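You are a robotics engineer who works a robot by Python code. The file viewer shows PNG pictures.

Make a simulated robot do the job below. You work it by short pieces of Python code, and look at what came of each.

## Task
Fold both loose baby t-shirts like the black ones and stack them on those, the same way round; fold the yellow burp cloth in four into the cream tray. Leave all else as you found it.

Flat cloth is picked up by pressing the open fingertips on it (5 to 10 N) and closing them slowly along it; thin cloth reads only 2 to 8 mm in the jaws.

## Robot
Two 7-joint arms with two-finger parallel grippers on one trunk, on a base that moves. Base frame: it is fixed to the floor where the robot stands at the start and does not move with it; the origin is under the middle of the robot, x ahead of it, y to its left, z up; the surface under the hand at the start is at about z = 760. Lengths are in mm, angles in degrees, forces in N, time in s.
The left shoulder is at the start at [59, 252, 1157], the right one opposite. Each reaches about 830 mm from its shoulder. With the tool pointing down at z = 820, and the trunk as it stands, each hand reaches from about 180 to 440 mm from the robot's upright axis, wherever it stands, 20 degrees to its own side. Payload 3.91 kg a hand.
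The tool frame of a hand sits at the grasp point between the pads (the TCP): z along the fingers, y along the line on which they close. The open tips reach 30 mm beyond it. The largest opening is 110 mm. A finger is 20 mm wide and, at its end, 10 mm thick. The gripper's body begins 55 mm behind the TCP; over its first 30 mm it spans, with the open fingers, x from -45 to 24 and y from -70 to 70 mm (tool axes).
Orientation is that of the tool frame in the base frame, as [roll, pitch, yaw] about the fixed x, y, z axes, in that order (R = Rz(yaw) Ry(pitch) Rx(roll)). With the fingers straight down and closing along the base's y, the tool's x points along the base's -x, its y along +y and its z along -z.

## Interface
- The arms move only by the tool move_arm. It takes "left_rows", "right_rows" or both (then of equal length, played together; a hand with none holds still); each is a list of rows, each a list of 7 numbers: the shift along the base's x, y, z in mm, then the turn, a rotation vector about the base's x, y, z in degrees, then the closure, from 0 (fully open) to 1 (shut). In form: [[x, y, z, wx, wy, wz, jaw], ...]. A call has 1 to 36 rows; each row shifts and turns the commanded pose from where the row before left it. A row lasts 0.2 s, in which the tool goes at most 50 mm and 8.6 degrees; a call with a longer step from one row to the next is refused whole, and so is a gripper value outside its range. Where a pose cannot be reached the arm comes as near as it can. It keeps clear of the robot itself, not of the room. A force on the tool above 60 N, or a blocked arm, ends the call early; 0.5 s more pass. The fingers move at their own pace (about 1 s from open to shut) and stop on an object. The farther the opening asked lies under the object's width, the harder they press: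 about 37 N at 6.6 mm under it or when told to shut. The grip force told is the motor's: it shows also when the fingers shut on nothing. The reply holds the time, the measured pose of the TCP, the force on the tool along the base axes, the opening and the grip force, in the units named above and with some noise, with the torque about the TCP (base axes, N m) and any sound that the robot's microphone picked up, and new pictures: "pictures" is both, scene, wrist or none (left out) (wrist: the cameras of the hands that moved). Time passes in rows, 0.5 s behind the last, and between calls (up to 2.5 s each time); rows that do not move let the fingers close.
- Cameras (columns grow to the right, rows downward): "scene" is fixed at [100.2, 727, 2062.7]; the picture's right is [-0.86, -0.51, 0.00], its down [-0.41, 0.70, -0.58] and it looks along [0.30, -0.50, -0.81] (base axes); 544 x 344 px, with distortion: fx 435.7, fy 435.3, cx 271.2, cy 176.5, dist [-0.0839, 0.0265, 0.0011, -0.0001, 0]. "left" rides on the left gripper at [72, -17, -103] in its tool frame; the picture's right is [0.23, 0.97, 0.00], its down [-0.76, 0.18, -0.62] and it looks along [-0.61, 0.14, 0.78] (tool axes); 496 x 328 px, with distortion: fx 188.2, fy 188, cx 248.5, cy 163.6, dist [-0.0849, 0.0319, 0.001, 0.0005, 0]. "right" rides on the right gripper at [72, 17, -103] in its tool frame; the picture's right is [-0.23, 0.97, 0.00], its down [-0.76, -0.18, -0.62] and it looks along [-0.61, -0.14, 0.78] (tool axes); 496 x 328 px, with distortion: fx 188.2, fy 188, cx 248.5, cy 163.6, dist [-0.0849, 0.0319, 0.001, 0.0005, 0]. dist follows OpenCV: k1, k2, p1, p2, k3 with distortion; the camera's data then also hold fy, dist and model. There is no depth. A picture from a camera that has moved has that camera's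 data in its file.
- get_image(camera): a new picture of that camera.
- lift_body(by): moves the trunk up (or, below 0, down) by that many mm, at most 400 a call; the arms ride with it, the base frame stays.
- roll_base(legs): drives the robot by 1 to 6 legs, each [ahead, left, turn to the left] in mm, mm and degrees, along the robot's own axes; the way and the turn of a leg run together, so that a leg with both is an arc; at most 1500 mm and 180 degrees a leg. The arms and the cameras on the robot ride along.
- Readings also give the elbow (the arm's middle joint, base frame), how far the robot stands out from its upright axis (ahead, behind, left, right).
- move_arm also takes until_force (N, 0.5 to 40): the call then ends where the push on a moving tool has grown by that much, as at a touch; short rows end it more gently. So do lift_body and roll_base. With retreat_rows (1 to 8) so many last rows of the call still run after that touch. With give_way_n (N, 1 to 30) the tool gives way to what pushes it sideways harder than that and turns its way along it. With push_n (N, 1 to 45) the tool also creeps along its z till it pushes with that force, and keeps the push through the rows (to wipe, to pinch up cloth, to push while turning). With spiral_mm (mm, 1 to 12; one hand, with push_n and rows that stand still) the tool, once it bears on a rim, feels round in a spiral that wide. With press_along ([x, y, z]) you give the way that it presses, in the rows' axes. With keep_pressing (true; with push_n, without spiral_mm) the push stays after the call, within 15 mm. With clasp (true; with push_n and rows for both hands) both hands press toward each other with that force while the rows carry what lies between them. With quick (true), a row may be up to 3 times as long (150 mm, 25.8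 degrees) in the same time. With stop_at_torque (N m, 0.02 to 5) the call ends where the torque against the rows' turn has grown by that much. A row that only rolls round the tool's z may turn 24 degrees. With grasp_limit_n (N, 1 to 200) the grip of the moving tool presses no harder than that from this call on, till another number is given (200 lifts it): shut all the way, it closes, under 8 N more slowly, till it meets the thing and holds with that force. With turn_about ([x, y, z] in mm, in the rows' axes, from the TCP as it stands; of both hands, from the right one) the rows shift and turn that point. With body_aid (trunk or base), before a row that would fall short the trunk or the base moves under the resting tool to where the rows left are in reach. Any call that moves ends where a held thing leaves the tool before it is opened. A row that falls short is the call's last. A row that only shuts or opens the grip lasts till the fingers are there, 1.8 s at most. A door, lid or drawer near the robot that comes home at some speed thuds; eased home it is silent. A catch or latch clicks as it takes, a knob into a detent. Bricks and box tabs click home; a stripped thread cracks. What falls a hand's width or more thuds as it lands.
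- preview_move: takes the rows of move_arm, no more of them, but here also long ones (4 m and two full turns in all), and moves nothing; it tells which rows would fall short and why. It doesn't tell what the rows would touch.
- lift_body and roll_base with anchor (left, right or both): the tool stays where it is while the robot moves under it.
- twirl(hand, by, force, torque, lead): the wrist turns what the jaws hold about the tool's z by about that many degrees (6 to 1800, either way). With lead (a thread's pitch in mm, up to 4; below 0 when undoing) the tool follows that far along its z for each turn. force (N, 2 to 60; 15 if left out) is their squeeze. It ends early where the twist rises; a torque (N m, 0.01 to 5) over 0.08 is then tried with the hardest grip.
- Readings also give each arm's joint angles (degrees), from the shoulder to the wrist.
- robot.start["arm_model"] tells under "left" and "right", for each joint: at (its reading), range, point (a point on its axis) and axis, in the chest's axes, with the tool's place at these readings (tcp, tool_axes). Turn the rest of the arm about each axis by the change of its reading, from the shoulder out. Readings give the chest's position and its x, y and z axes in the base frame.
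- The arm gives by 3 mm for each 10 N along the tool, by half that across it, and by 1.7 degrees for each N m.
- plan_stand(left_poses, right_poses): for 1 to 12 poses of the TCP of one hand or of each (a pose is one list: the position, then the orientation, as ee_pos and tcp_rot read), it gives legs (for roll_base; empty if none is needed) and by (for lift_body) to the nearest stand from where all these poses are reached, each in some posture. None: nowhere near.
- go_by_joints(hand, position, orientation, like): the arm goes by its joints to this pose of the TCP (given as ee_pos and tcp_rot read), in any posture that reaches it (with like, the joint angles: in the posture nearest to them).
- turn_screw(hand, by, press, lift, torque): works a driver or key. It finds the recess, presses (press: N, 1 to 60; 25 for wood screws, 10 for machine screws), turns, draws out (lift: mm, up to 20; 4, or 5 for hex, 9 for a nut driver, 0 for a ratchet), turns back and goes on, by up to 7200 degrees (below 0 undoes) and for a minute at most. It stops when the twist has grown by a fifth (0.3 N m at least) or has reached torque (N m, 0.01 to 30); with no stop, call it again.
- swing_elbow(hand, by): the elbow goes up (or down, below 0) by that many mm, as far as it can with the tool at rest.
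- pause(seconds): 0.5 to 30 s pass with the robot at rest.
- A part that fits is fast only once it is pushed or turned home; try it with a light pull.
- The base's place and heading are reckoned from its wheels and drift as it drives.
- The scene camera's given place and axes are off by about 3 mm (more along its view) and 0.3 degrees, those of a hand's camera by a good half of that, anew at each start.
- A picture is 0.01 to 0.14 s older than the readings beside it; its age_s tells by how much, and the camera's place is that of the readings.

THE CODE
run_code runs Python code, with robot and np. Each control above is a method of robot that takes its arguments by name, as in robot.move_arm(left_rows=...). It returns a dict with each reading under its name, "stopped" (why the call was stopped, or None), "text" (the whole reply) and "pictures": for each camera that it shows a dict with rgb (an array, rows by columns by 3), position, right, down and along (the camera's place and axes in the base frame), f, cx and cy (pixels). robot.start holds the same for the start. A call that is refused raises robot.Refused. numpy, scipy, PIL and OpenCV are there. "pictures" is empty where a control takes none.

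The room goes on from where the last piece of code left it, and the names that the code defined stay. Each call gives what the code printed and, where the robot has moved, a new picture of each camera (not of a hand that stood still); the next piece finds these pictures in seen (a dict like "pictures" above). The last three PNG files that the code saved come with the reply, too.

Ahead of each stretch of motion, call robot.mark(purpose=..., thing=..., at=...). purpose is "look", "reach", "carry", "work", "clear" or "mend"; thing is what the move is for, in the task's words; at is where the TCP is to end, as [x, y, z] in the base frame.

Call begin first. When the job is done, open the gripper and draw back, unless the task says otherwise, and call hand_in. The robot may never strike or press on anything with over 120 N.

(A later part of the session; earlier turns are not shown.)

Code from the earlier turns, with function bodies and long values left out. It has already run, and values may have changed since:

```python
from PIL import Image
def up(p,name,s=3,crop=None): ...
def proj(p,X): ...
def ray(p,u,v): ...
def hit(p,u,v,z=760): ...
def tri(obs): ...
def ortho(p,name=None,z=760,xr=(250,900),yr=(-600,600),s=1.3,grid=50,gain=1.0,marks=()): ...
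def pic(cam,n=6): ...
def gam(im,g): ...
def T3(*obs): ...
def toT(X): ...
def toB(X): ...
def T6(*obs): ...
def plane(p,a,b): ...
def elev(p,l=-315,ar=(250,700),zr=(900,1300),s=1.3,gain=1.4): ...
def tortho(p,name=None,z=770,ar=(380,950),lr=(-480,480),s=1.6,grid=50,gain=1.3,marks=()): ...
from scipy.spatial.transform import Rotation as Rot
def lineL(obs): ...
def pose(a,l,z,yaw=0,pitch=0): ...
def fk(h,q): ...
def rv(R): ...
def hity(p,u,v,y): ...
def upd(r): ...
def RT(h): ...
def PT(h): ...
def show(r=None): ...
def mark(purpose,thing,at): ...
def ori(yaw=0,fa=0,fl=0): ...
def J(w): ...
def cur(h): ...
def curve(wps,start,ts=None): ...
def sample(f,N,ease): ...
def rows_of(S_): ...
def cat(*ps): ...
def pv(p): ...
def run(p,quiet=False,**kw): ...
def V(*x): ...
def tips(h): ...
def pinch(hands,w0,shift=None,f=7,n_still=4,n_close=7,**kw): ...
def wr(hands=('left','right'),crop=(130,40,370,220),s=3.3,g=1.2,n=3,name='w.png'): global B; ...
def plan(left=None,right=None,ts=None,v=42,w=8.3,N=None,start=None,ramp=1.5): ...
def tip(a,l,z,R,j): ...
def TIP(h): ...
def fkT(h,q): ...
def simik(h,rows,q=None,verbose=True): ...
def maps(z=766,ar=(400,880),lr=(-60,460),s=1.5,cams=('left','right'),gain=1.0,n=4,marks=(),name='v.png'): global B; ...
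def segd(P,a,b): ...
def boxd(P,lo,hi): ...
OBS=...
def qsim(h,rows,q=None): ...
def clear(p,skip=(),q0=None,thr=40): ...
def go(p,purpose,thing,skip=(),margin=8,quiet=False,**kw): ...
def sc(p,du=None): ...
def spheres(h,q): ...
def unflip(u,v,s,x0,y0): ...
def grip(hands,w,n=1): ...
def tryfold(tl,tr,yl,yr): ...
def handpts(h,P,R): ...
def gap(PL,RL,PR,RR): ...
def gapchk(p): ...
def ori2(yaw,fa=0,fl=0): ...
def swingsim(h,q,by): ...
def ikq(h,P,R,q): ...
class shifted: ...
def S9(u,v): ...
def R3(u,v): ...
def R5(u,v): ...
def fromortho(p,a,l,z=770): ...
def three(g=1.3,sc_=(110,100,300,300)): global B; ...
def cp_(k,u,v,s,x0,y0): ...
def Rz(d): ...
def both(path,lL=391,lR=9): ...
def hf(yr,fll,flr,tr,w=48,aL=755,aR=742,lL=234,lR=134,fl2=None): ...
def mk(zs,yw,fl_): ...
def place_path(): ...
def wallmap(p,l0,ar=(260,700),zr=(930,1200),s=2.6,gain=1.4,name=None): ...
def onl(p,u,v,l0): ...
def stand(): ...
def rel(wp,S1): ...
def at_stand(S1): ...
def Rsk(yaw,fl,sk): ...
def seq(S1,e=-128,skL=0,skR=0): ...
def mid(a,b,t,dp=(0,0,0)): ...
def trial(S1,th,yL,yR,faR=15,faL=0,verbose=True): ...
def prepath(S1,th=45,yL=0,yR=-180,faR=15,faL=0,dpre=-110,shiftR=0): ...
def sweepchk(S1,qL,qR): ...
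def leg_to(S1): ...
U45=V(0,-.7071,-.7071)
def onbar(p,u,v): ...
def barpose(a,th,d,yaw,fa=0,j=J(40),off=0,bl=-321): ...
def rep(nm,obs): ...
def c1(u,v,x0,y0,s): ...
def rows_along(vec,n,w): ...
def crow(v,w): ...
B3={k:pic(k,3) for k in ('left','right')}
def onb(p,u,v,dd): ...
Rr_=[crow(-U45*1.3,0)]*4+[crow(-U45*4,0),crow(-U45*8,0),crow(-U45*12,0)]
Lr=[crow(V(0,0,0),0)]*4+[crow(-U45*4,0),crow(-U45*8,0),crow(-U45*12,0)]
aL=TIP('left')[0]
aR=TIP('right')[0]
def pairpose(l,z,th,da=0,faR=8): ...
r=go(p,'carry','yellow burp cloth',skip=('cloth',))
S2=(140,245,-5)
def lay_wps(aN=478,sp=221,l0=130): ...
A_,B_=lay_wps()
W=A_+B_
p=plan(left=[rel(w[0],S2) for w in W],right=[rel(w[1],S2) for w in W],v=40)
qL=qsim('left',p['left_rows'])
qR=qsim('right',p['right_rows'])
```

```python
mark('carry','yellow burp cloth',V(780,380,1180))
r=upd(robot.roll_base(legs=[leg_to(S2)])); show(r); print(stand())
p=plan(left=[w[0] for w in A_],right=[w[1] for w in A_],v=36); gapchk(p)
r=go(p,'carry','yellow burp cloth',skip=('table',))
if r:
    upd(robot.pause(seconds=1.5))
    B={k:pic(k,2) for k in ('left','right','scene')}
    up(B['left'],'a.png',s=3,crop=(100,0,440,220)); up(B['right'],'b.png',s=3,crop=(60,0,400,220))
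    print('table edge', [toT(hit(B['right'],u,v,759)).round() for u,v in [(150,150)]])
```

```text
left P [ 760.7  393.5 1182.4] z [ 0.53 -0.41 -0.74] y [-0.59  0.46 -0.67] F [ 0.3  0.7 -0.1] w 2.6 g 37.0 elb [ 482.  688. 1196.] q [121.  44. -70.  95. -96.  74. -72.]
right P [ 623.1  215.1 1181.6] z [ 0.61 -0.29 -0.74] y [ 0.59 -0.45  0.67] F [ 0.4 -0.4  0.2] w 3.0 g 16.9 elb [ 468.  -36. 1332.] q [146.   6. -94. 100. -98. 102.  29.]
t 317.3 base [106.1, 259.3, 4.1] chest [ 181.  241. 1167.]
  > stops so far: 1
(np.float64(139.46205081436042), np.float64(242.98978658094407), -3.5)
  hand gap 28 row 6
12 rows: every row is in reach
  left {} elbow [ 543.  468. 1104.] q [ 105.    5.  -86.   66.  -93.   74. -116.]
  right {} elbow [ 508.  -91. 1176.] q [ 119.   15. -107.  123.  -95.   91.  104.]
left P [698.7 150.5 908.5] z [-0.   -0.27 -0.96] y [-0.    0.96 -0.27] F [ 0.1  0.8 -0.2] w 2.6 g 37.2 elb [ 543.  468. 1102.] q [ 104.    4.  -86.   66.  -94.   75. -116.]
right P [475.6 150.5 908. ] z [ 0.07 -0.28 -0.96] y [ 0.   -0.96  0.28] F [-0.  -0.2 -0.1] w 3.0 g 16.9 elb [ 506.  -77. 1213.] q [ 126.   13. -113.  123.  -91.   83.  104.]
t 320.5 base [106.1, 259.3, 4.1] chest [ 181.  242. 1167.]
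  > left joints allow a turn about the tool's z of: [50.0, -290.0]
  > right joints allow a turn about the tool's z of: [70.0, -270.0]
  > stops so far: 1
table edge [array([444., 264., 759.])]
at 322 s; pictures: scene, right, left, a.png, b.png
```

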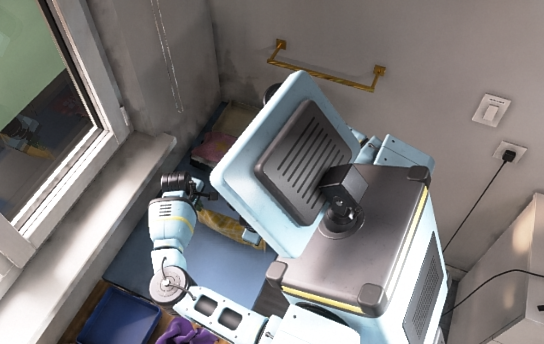

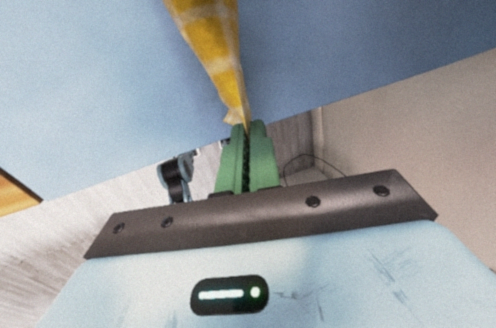

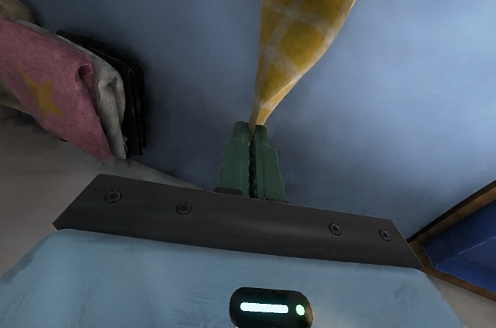

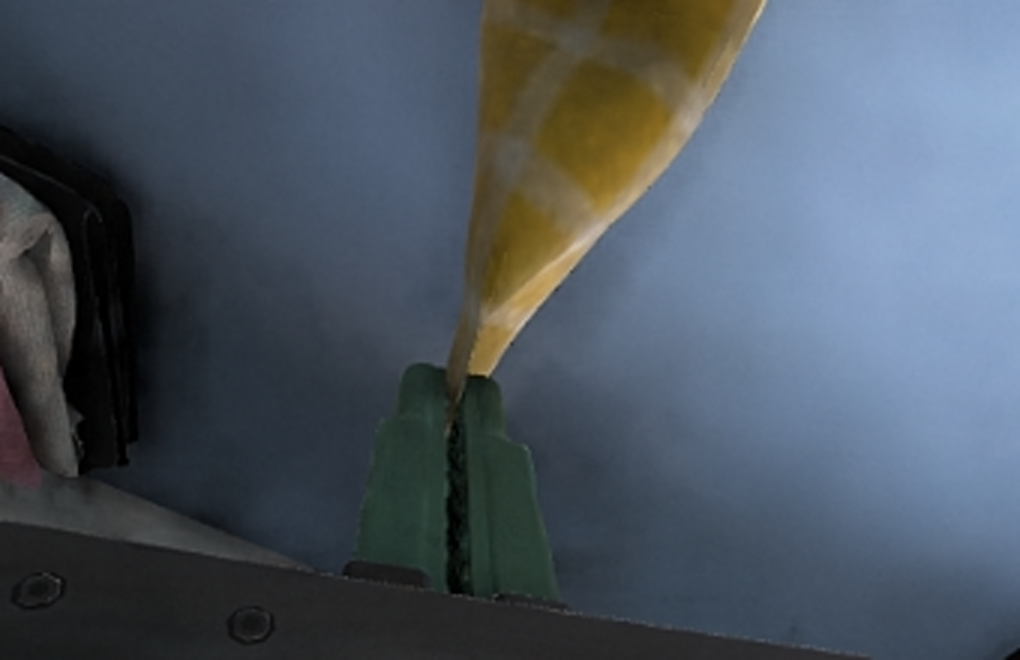

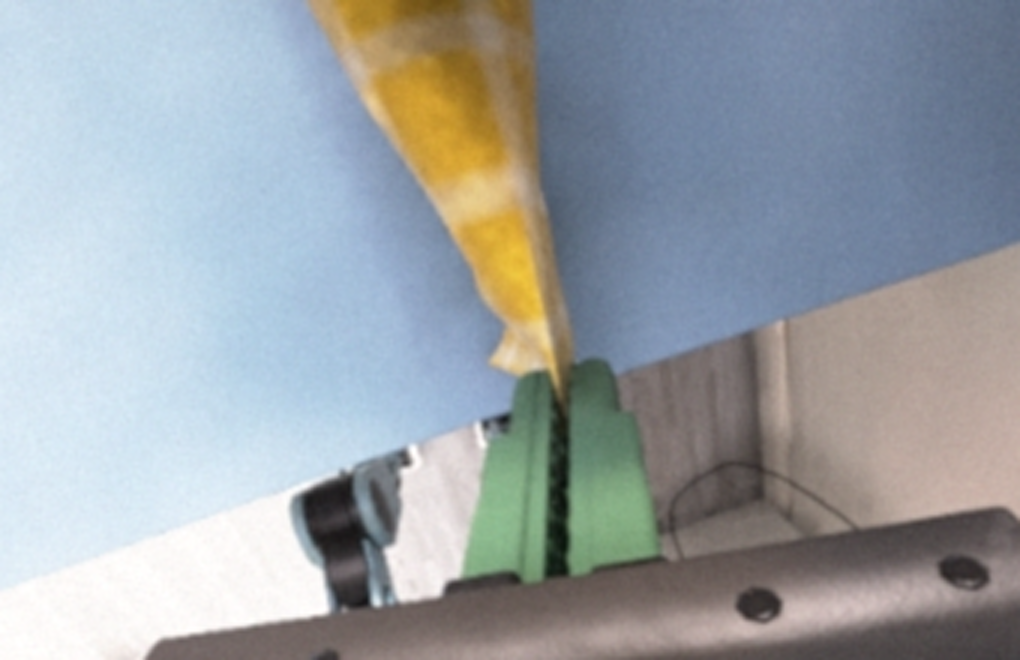

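```python
def pp(l,z,th,aN=478,sp=223):
    RL=Rot.from_rotvec([-th,0,0],degrees=True).as_matrix()@ori(0,0,0); RR=Rot.from_rotvec([-th,0,0],degrees=True).as_matrix()@ori(-180,4,0)
    return tip(aN+sp,l,z,RL,1),tip(aN,l,z,RR,1)
W=[pp(156,860,20),pp(188,828,25),pp(222,796,28),pp(248,772,28)]
p=plan(left=[w[0] for w in W],right=[w[1] for w in W],v=22); gapchk(p)
r=go(p,'work','yellow burp cloth, lay down halved',skip=('table',))
if r: maps(z=763,ar=(400,780),lr=(60,340),s=2.4,cams=('left','right','scene'))
```

```text
hand gap 30 row 1
9 rows: every row is in reach
  left {} elbow [ 508.  584. 1028.] q [  90.   24.  -84.   76.  -93.   58. -131.]
  right {} elbow [ 501.   87. 1122.] q [ 111.  -16. -121.   90.  -91.   88.  103.]
left P [701.4 262.4 798.7] z [-0.   -0.47 -0.88] y [ 0.01  0.88 -0.47] F [-0.2  0.3  0.8] w 2.6 g 36.8 elb [ 507.  584. 1026.] q [  89.   24.  -83.   76.  -93.   58. -132.]
right P [475.5 261.8 799.4] z [ 0.07 -0.46 -0.88] y [-0.   -0.89  0.46] F [-0.1 -0.5  0.3] w 3.0 g 16.6 elb [ 502.   78. 1109.] q [ 108.  -14. -119.   90.  -95.   91.  103.]
t 324.3 base [106.1, 259.2, 4.1] chest [ 181.  241. 1167.]
  > left joints allow a turn about the tool's z of: [40.0, -300.0]
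  > right joints allow a turn about the tool's z of: [70.0, -270.0]
  > stops so far: 1
at 325 s; pictures: scene, right, left
```

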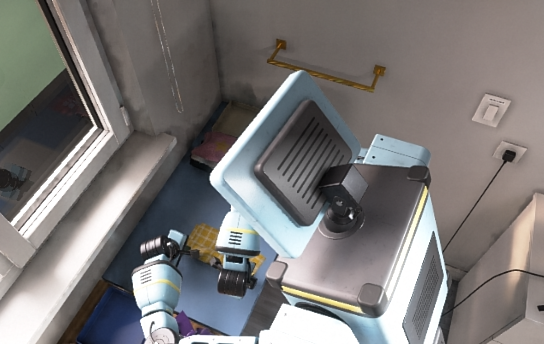

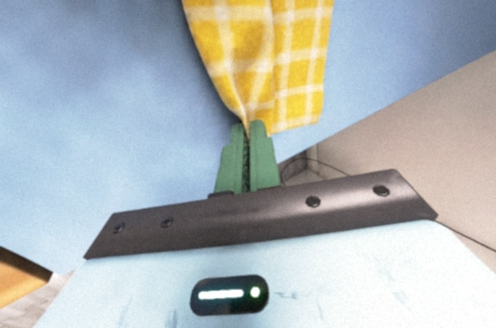

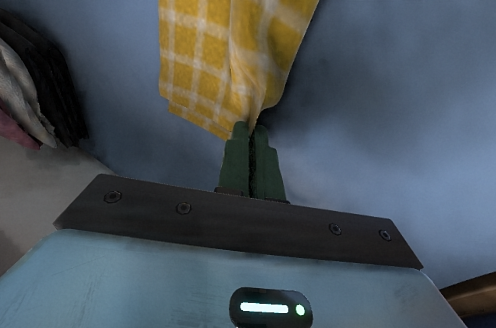

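```python
maps(z=763,ar=(400,780),lr=(60,340),s=2.4)
up(B['scene'] if 'scene' in B else pic('scene',4),'b.png',s=9,crop=(165,205,285,300))
```

```text
at 325 s; pictures: v.png, b.png
```

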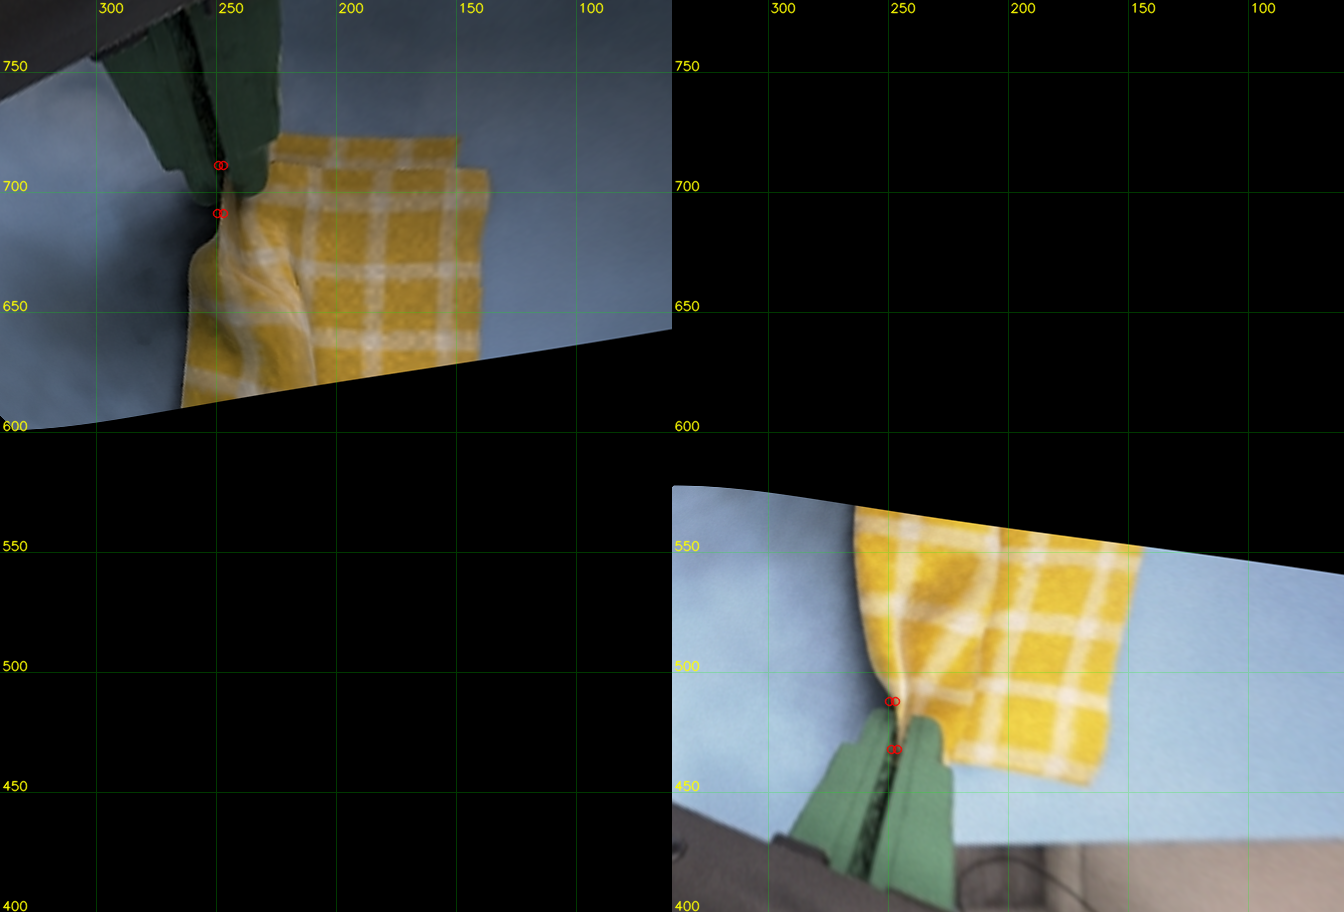

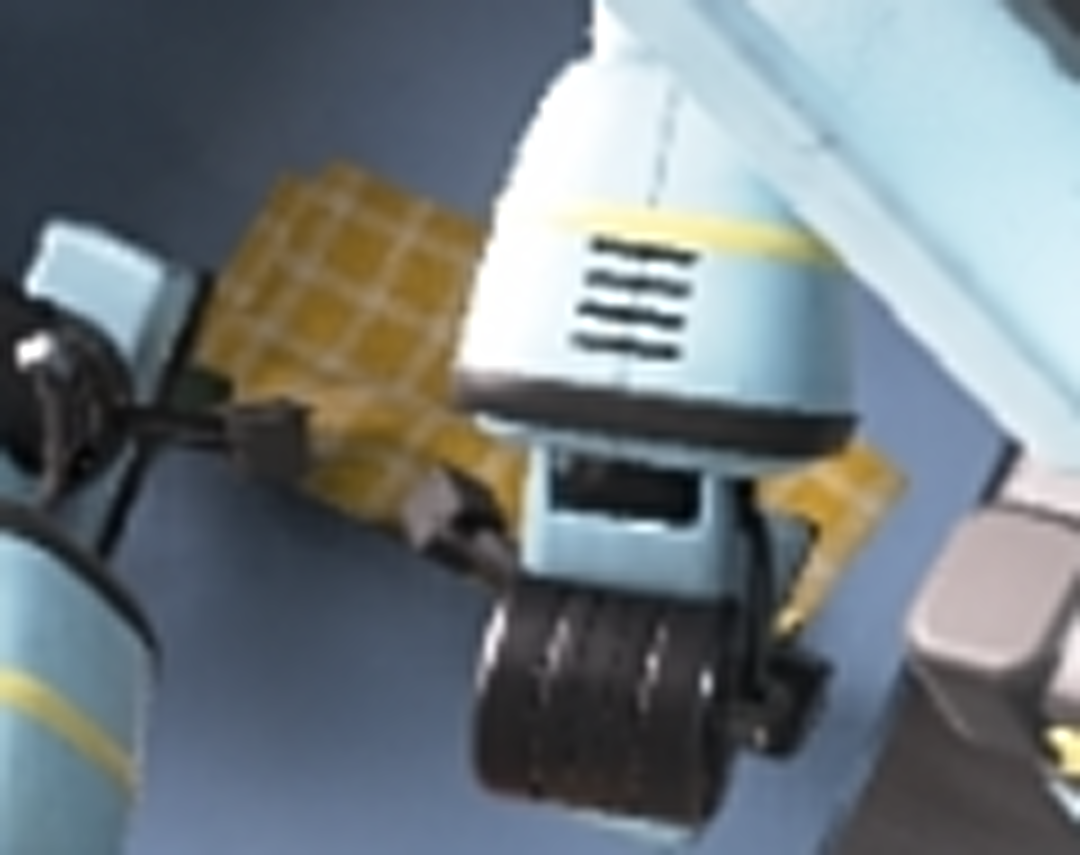

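```python
def pq(l,z,th,w,aN=478,sp=223,dR=0):
    RL=Rot.from_rotvec([-th,0,0],degrees=True).as_matrix()@ori(0,0,0); RR=Rot.from_rotvec([-th*.85,0,0],degrees=True).as_matrix()@ori(-180,4,0)
    return tip(aN+sp,l,z,RL,J(w)),tip(aN,l+dR,z,RR,J(w))
W=[pq(250,771,28,10),pq(256,772,27,20,dR=2),pq(272,776,24,22,dR=6),pq(286,790,20,22,dR=10),pq(280,835,12,30,dR=0),pq(262,875,4,40,dR=-10)]
p=plan(left=[w[0] for w in W],right=[w[1] for w in W],N=9,ramp=0); gapchk(p)
r=go(p,'clear','yellow burp cloth',skip=('table',))
if r: maps(z=763,ar=(400,780),lr=(80,360),s=2.4)
```

```text
hand gap 31 row 2
9 rows: every row is in reach
  left {} elbow [ 541.  541. 1113.] q [ 106.   17.  -89.   78.  -96.   84. -116.]
  right {} elbow [ 517.  -30. 1167.] q [ 117.    5. -104.  114.  -96.   81.  107.]
left P [700.3 263.7 905.2] z [ 0.   -0.07 -1.  ] y [-0.01  1.   -0.07] F [ 0.3  0.8 -0.5] w 39.6 g 0.0 elb [ 541.  541. 1112.] q [ 106.   17.  -88.   78.  -96.   84. -115.]
right P [475.9 253.9 904.9] z [ 0.07 -0.06 -1.  ] y [-0.   -1.    0.06] F [ 0.2 -0.2 -0.2] w 40.0 g 0.1 elb [ 518.  -31. 1163.] q [ 117.    5. -103.  114.  -96.   82.  107.]
t 326.9 base [106.1, 259.2, 4.1] chest [ 181.  241. 1167.]
  > left joints allow a turn about the tool's z of: [50.0, -290.0]
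  > right joints allow a turn about the tool's z of: [70.0, -270.0]
  > stops so far: 1
at 327 s; pictures: scene, right, left, v.png
```

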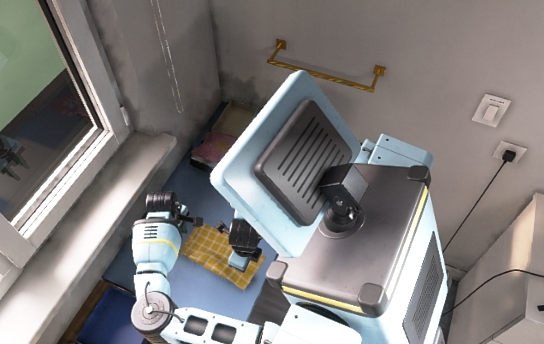

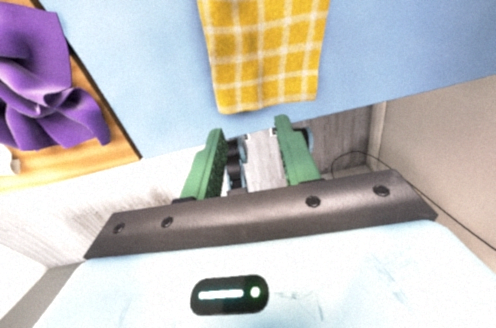

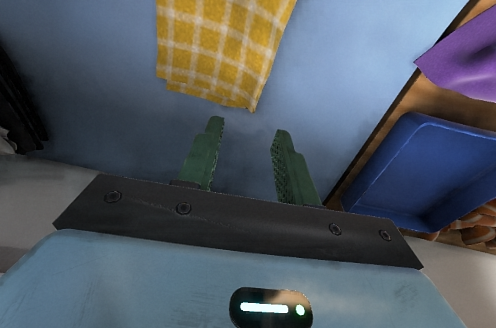

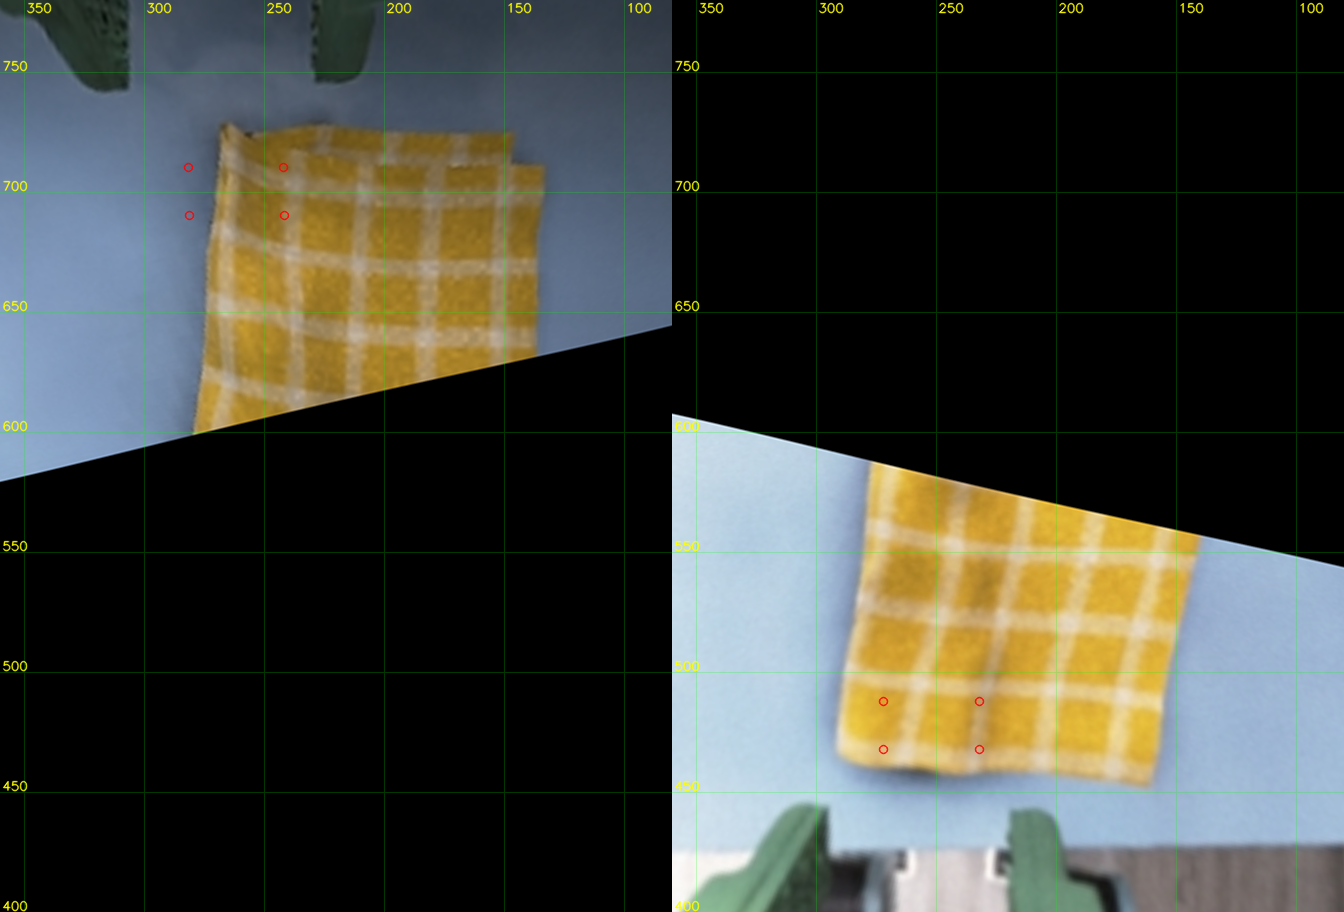

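```python
def fold2(fll=-19,flr=10,yr=-272,w=48):
    RL=ori(85,-5,fll); RR=ori(yr,-5,flr)
    Lw=[tip(705,300,860,ori(35,0,-10),J(w)),tip(708,285,830,ori(68,-3,fll),J(w)),tip(710,251,795,RL,J(w))]
    Rw=[tip(550,190,865,ori(-208,0,2),J(w)),tip(640,152,835,ori(-245,-3,flr),J(w)),tip(700,163,795,RR,J(w))]
    p=plan(left=Lw,right=Rw)
    p2=plan(left=[tip(698,251,760,RL,1)],right=[tip(688,163,760,RR,1)],start={'left':Lw[-1],'right':Rw[-1]},N=2)
    path=[(672,800,-3),(640,840,0),(588,858,4),(535,838,9),(503,803,13),(492,778,15),(470,780,10)]
    dl=lambda a:(688-a)*0.1
    p3=plan(left=[tip(a+10,251+dl(a),z+2,ori(85,f,fll),1) for a,z,f in path],right=[tip(a,163+dl(a),z,ori(yr+4*(688-a)/200,f,flr),1) for a,z,f in path],start={'left':tip(698,251,760,RL,1),'right':tip(688,163,760,RR,1)})
    return p,p2,p3
for a in [(-19,10),(-22,10)]:
    p,p2,p3=fold2(*a); P=cat(p,p2,p3); print(a,len(p['left_rows'])); gapchk(p); gapchk(P); pv(P); clear(P,('table',))
```

```text
(-19, 10) 14
  hand gap 20 row 14
  hand gap 18 row 23
25 rows: every row is in reach
  left {} elbow [ 472.  650. 1016.] q [  85.   36.  -97.  131. -137.   71.    8.]
  right {} elbow [ 481. -144. 1085.] q [ 103.   25. -113.  128. -129.   69.  197.]
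(-22, 10) 14
  hand gap 28 row 14
  hand gap 26 row 23
25 rows: every row is in reach
  left {} elbow [ 462.  662. 1012.] q [  83.   39.  -96.  131. -139.   68.    6.]
  right {} elbow [ 481. -144. 1085.] q [ 103.   25. -113.  128. -129.   69.  197.]
at 327 s; pictures: scene
```

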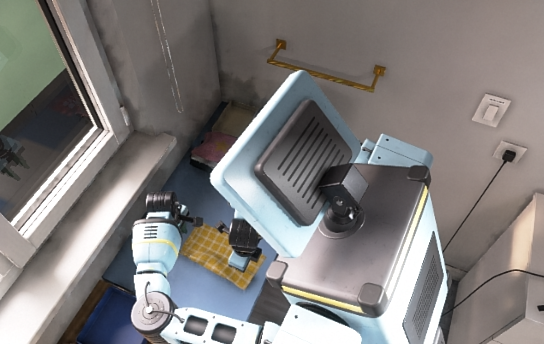

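```python
p,p2,p3=fold2(-18,9); gapchk(p)
r=go(p,'reach','yellow burp cloth, far corners',skip=('table',))
if r: maps(z=763,ar=(600,800),lr=(90,320),s=3.2)
```

```text
hand gap 15 row 14
14 rows: every row is in reach
  left {} elbow [ 525.  546. 1049.] q [ 94.  18. -83.  68. -93.  72. -45.]
  right {} elbow [ 504.  -78. 1092.] q [104.  13. -99.  65. -85.  72. 139.]
left P [712.8 259.8 822.8] z [-0.09 -0.31 -0.95] y [-0.99  0.1   0.06] F [ 0.4  0.5 -0.1] w 48.5 g 0.0 elb [ 526.  546. 1050.] q [ 95.  18. -84.  68. -92.  72. -45.]
right P [702.5 158.3 824.4] z [-0.09  0.16 -0.98] y [-0.99  0.03  0.1 ] F [-0.3 -0.1  0.2] w 48.8 g 0.0 elb [ 504.  -77. 1092.] q [104.  13. -99.  65. -84.  72. 138.]
t 330.1 base [106.1, 259.2, 4.1] chest [ 181.  242. 1166.]
  > left joints allow a turn about the tool's z of: [120.0, -220.0]
  > right joints allow a turn about the tool's z of: [30.0, -310.0]
  > stops so far: 1
at 330 s; pictures: scene, right, left, v.png
```

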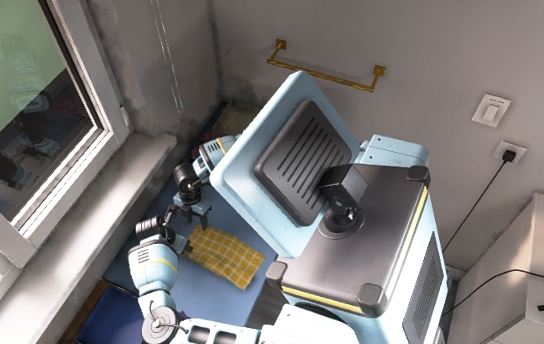

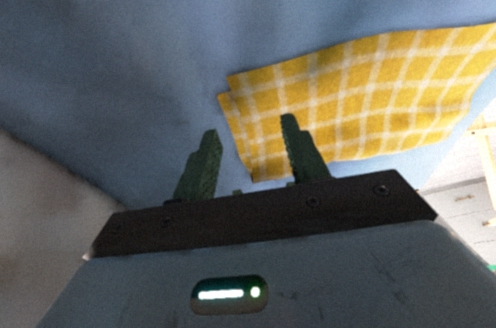

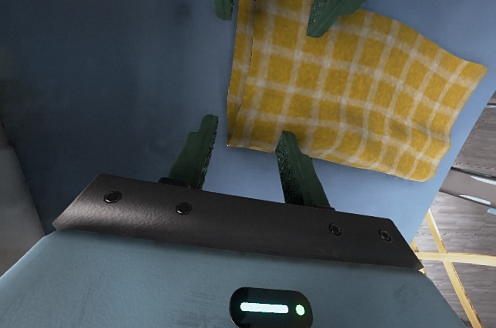

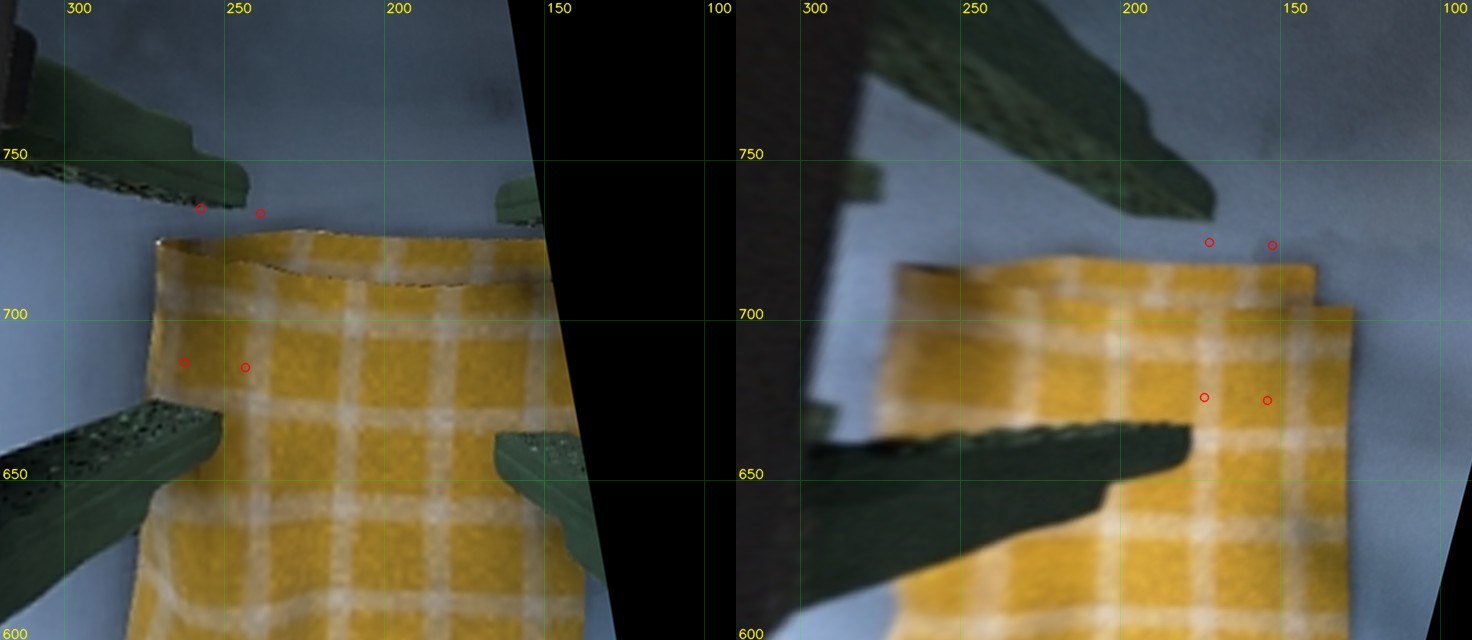

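```python
RL=ori(85,-5,-18); RR=ori(-272,-5,9)
p=plan(left=[tip(709,255,770,RL,J(48))],right=[tip(701,156,769,RR,J(48))],v=20); gapchk(p)
r=go(p,'reach','yellow burp cloth, far corners',skip=('table',),quiet=True)
if r:
    mark('work','yellow burp cloth, pinch far corners',V(697,262,790))
    r=pinch(['left','right'],48,shift={'left':V(-14,1,0),'right':V(-14,0.5,0)},f=7)
    wr()
```

```text
hand gap 20 row 1
2 rows: every row is in reach
  left {} elbow [ 522.  546. 1039.] q [ 93.  18. -84.  66. -93.  70. -46.]
  right {} elbow [ 502.  -76. 1079.] q [ 102.   13. -100.   62.  -85.   70.  137.]
left P [697.5 261.1 791.1] z [-0.07 -0.31 -0.95] y [-0.99  0.09  0.05] F [ 1.8 -0.7  7.9] w 8.5 g 18.0 elb [ 519.  552. 1033.] q [ 92.  19. -85.  70. -95.  68. -44.]
right P [689.2 154.7 788.2] z [-0.09  0.16 -0.98] y [-1.    0.02  0.09] F [1.7 0.8 6.5] w 3.3 g 37.2 elb [ 499.  -82. 1073.] q [ 101.   14. -101.   66.  -87.   68.  139.]
t 333.7 base [106.2, 259.3, 4.1] chest [ 180.  242. 1166.]
  > left joints allow a turn about the tool's z of: [120.0, -220.0]
  > right joints allow a turn about the tool's z of: [30.0, -310.0]
  > stops so far: 1
at 334 s; pictures: scene, right, left, w.png
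```

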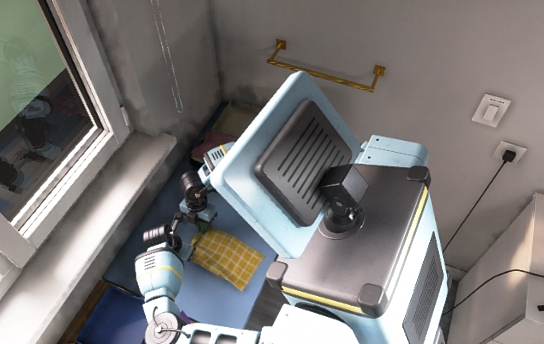

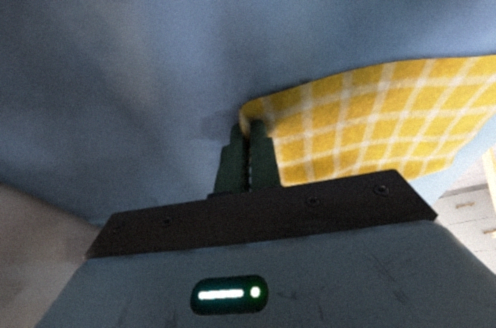

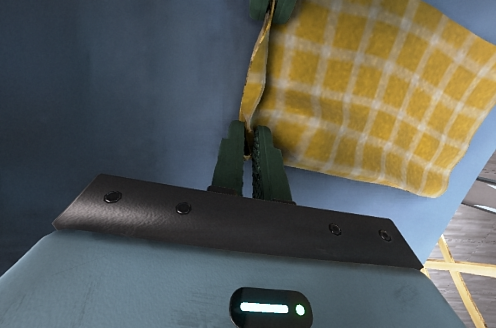

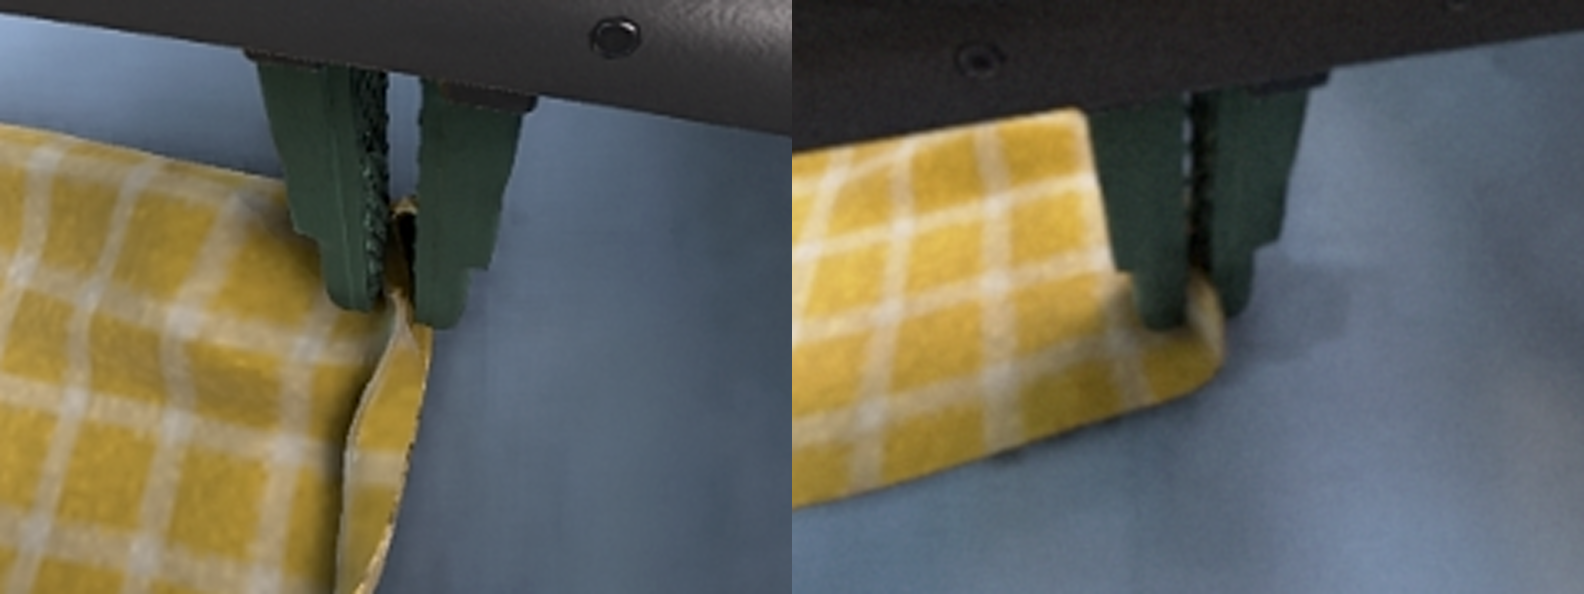

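```python
path=[(674,798,-3,.08),(642,836,0,.25),(590,853,4,.5),(540,835,9,.75),(510,803,13,.92),(496,777,15,1)]
p=plan(left=[tip(a+9+6*t,252+26*t,z+2,ori(85,f,-18),1) for a,z,f,t in path],right=[tip(a,159+28*t,z,ori(-272+3*t,f,9),1) for a,z,f,t in path],v=30)
gapchk(p)
r=go(p,'work','yellow burp cloth, second fold',skip=('table',))
if r: maps(z=768,ar=(400,660),lr=(100,340),s=3)
```

```text
hand gap 16 row 9
11 rows: every row is in reach
  left {} elbow [ 472.  651. 1018.] q [  86.   37.  -97.  128. -141.   71.    7.]
  right {} elbow [ 484. -137. 1084.] q [ 103.   23. -114.  125. -133.   70.  199.]
left P [501.9 289.1 802.9] z [ 0.25 -0.3  -0.92] y [-0.96  0.05 -0.27] F [-0.2  0.1  0. ] w 8.1 g 15.3 elb [ 469.  652. 1014.] q [  85.   37.  -96.  128. -141.   71.    6.]
right P [487.8 181.3 803. ] z [ 0.26  0.15 -0.95] y [-0.97  0.01 -0.26] F [0.3 0.1 0.7] w 3.7 g 36.8 elb [ 386. -147.  931.] q [  66.   27.  -77.  125. -146.   93.  171.]
t 336.5 base [106.2, 259.3, 4.1] chest [ 181.  242. 1168.]
  > left joints allow a turn about the tool's z of: [230.0, -220.0]
  > right joints allow a turn about the tool's z of: [20.0, -360.0]
  > stops so far: 1
at 337 s; pictures: scene, right, left, v.png
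```

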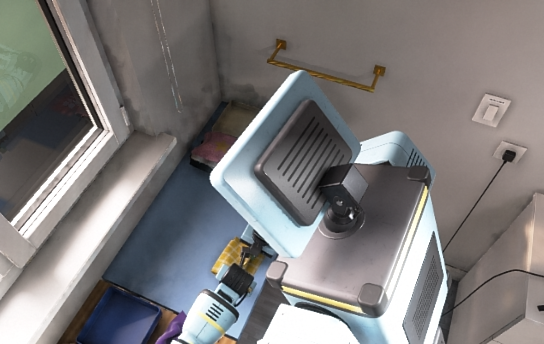

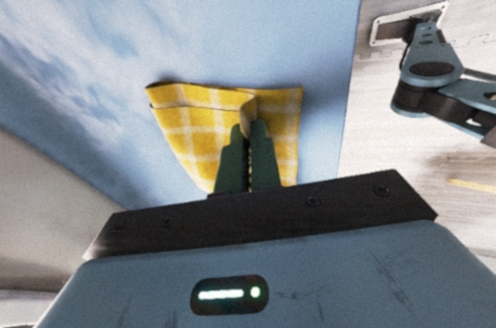

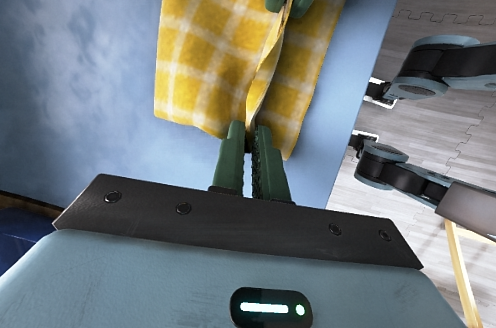

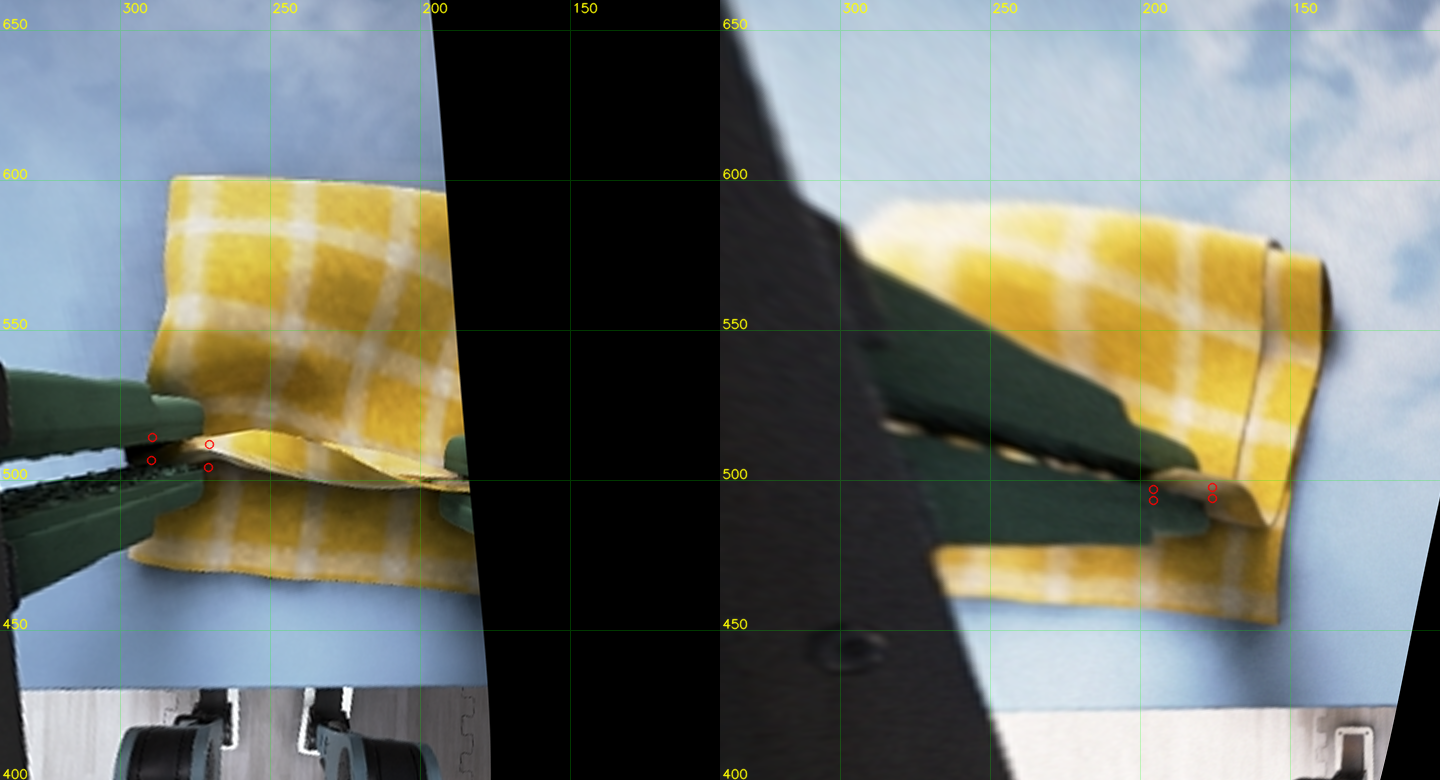

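```python
pa=[(494,775,14,12),(488,775,12,22),(474,777,8,24),(460,785,4,24),(466,812,0,30)]
p1=plan(left=[tip(a+15,278,z+2,ori(85,f,-18),J(w+2)) for a,z,f,w in pa],right=[tip(a,187,z,ori(-269+i,f,9),J(w)) for i,(a,z,f,w) in enumerate(pa)],N=7,ramp=0)
st={'left':tip(481,278,814,ori(85,0,-18),J(32)),'right':tip(466,187,812,ori(-265,0,9),J(30))}
p2=plan(left=[tip(490,345,860,ori(85,0,-17),J(40)),tip(500,420,900,ori(85,0,-15),J(50))],right=[tip(520,192,822,ori(-268,-4,6),J(40)),tip(578,214,812,ori(-276,-9,0),J(42))],start=st)
p=cat(p1,p2); gapchk(p); t=pv(p); c=clear(p,('table',))
if 'every row' in t and c>8:
    mark('clear','yellow burp cloth',V(466,182,842)); run(p1,quiet=True)
    r=go(p2,'reach','yellow burp cloth, fold edge',skip=('table',))
    if r: maps(z=767,ar=(400,660),lr=(100,340),s=3,cams=('right',)); up(pic('scene',4),'b.png',s=9,crop=(185,215,285,305))
```

```text
hand gap 16 row 1
13 rows: every row is in reach
  left {} elbow [ 399.  768. 1120.] q [100.  64. -84. 137. -96.  75. -19.]
  right {} elbow [463. -52. 981.] q [  80.    9.  -68.   88. -117.  106.  163.]
6 rows: every row is in reach
  left {} elbow [ 399.  767. 1120.] q [101.  64. -84. 137. -96.  75. -19.]
  right {} elbow [462. -51. 978.] q [  80.    9.  -67.   88. -117.  106.  163.]
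left P [500.3 427.  929.3] z [-0.   -0.26 -0.96] y [-1.    0.08 -0.02] F [ 0.2  0.4 -0.1] w 48.8 g 0.0 elb [ 398.  768. 1120.] q [101.  64. -84. 137. -95.  75. -19.]
right P [582.5 214.3 840.8] z [-0.16 -0.   -0.99] y [-0.98  0.1   0.16] F [-0.  -0.2  0.1] w 40.3 g 0.1 elb [463. -51. 981.] q [  80.    9.  -68.   88. -116.  106.  163.]
t 340.1 base [106.1, 259.2, 4.1] chest [ 181.  241. 1167.]
  > left joints allow a turn about the tool's z of: [150.0, -190.0]
  > right joints allow a turn about the tool's z of: [10.0, -340.0]
  > stops so far: 1
at 340 s; pictures: scene, right, left, v.png, b.png
```

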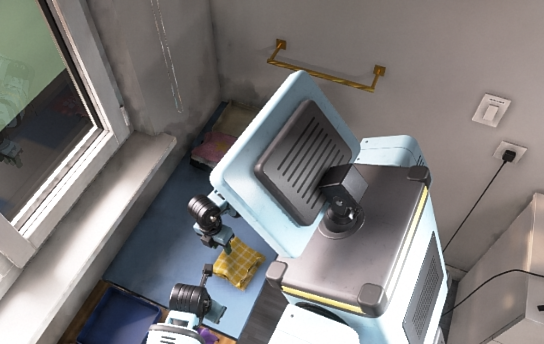

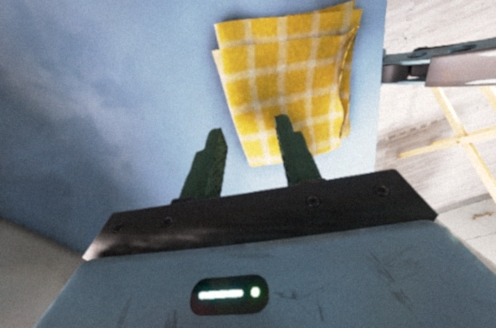

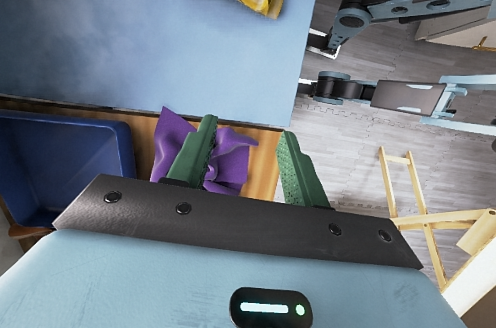

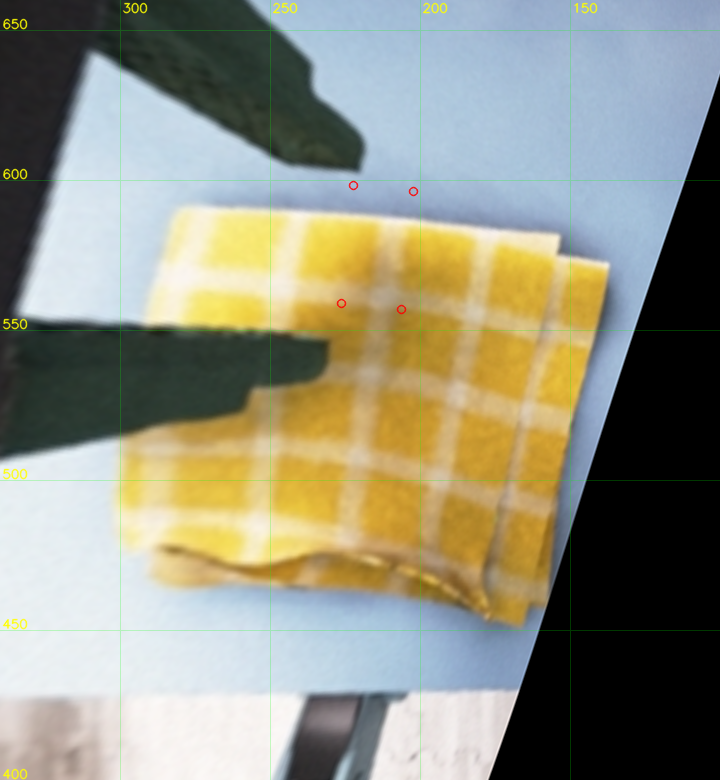

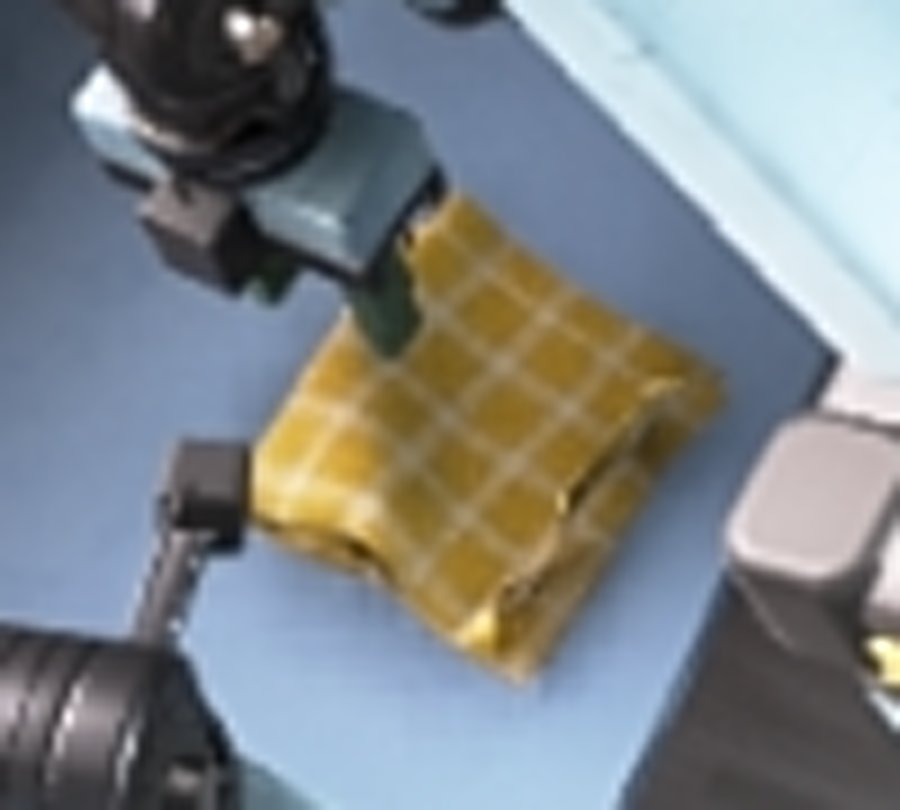

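```python
up(B['right'],'a.png',s=6,crop=(205,0,375,175))
pl=pic('left',3); up(pl,'b.png',s=8,crop=(220,0,320,40))
ps=pic('scene',8); Image.fromarray(tortho(sc(ps),None,z=805,ar=(620,920),lr=(-440,-20),s=2.6,gain=1.9)).save('v.png')
Lx=B3['left']
```

```text
at 340 s; pictures: a.png, b.png, v.png
```

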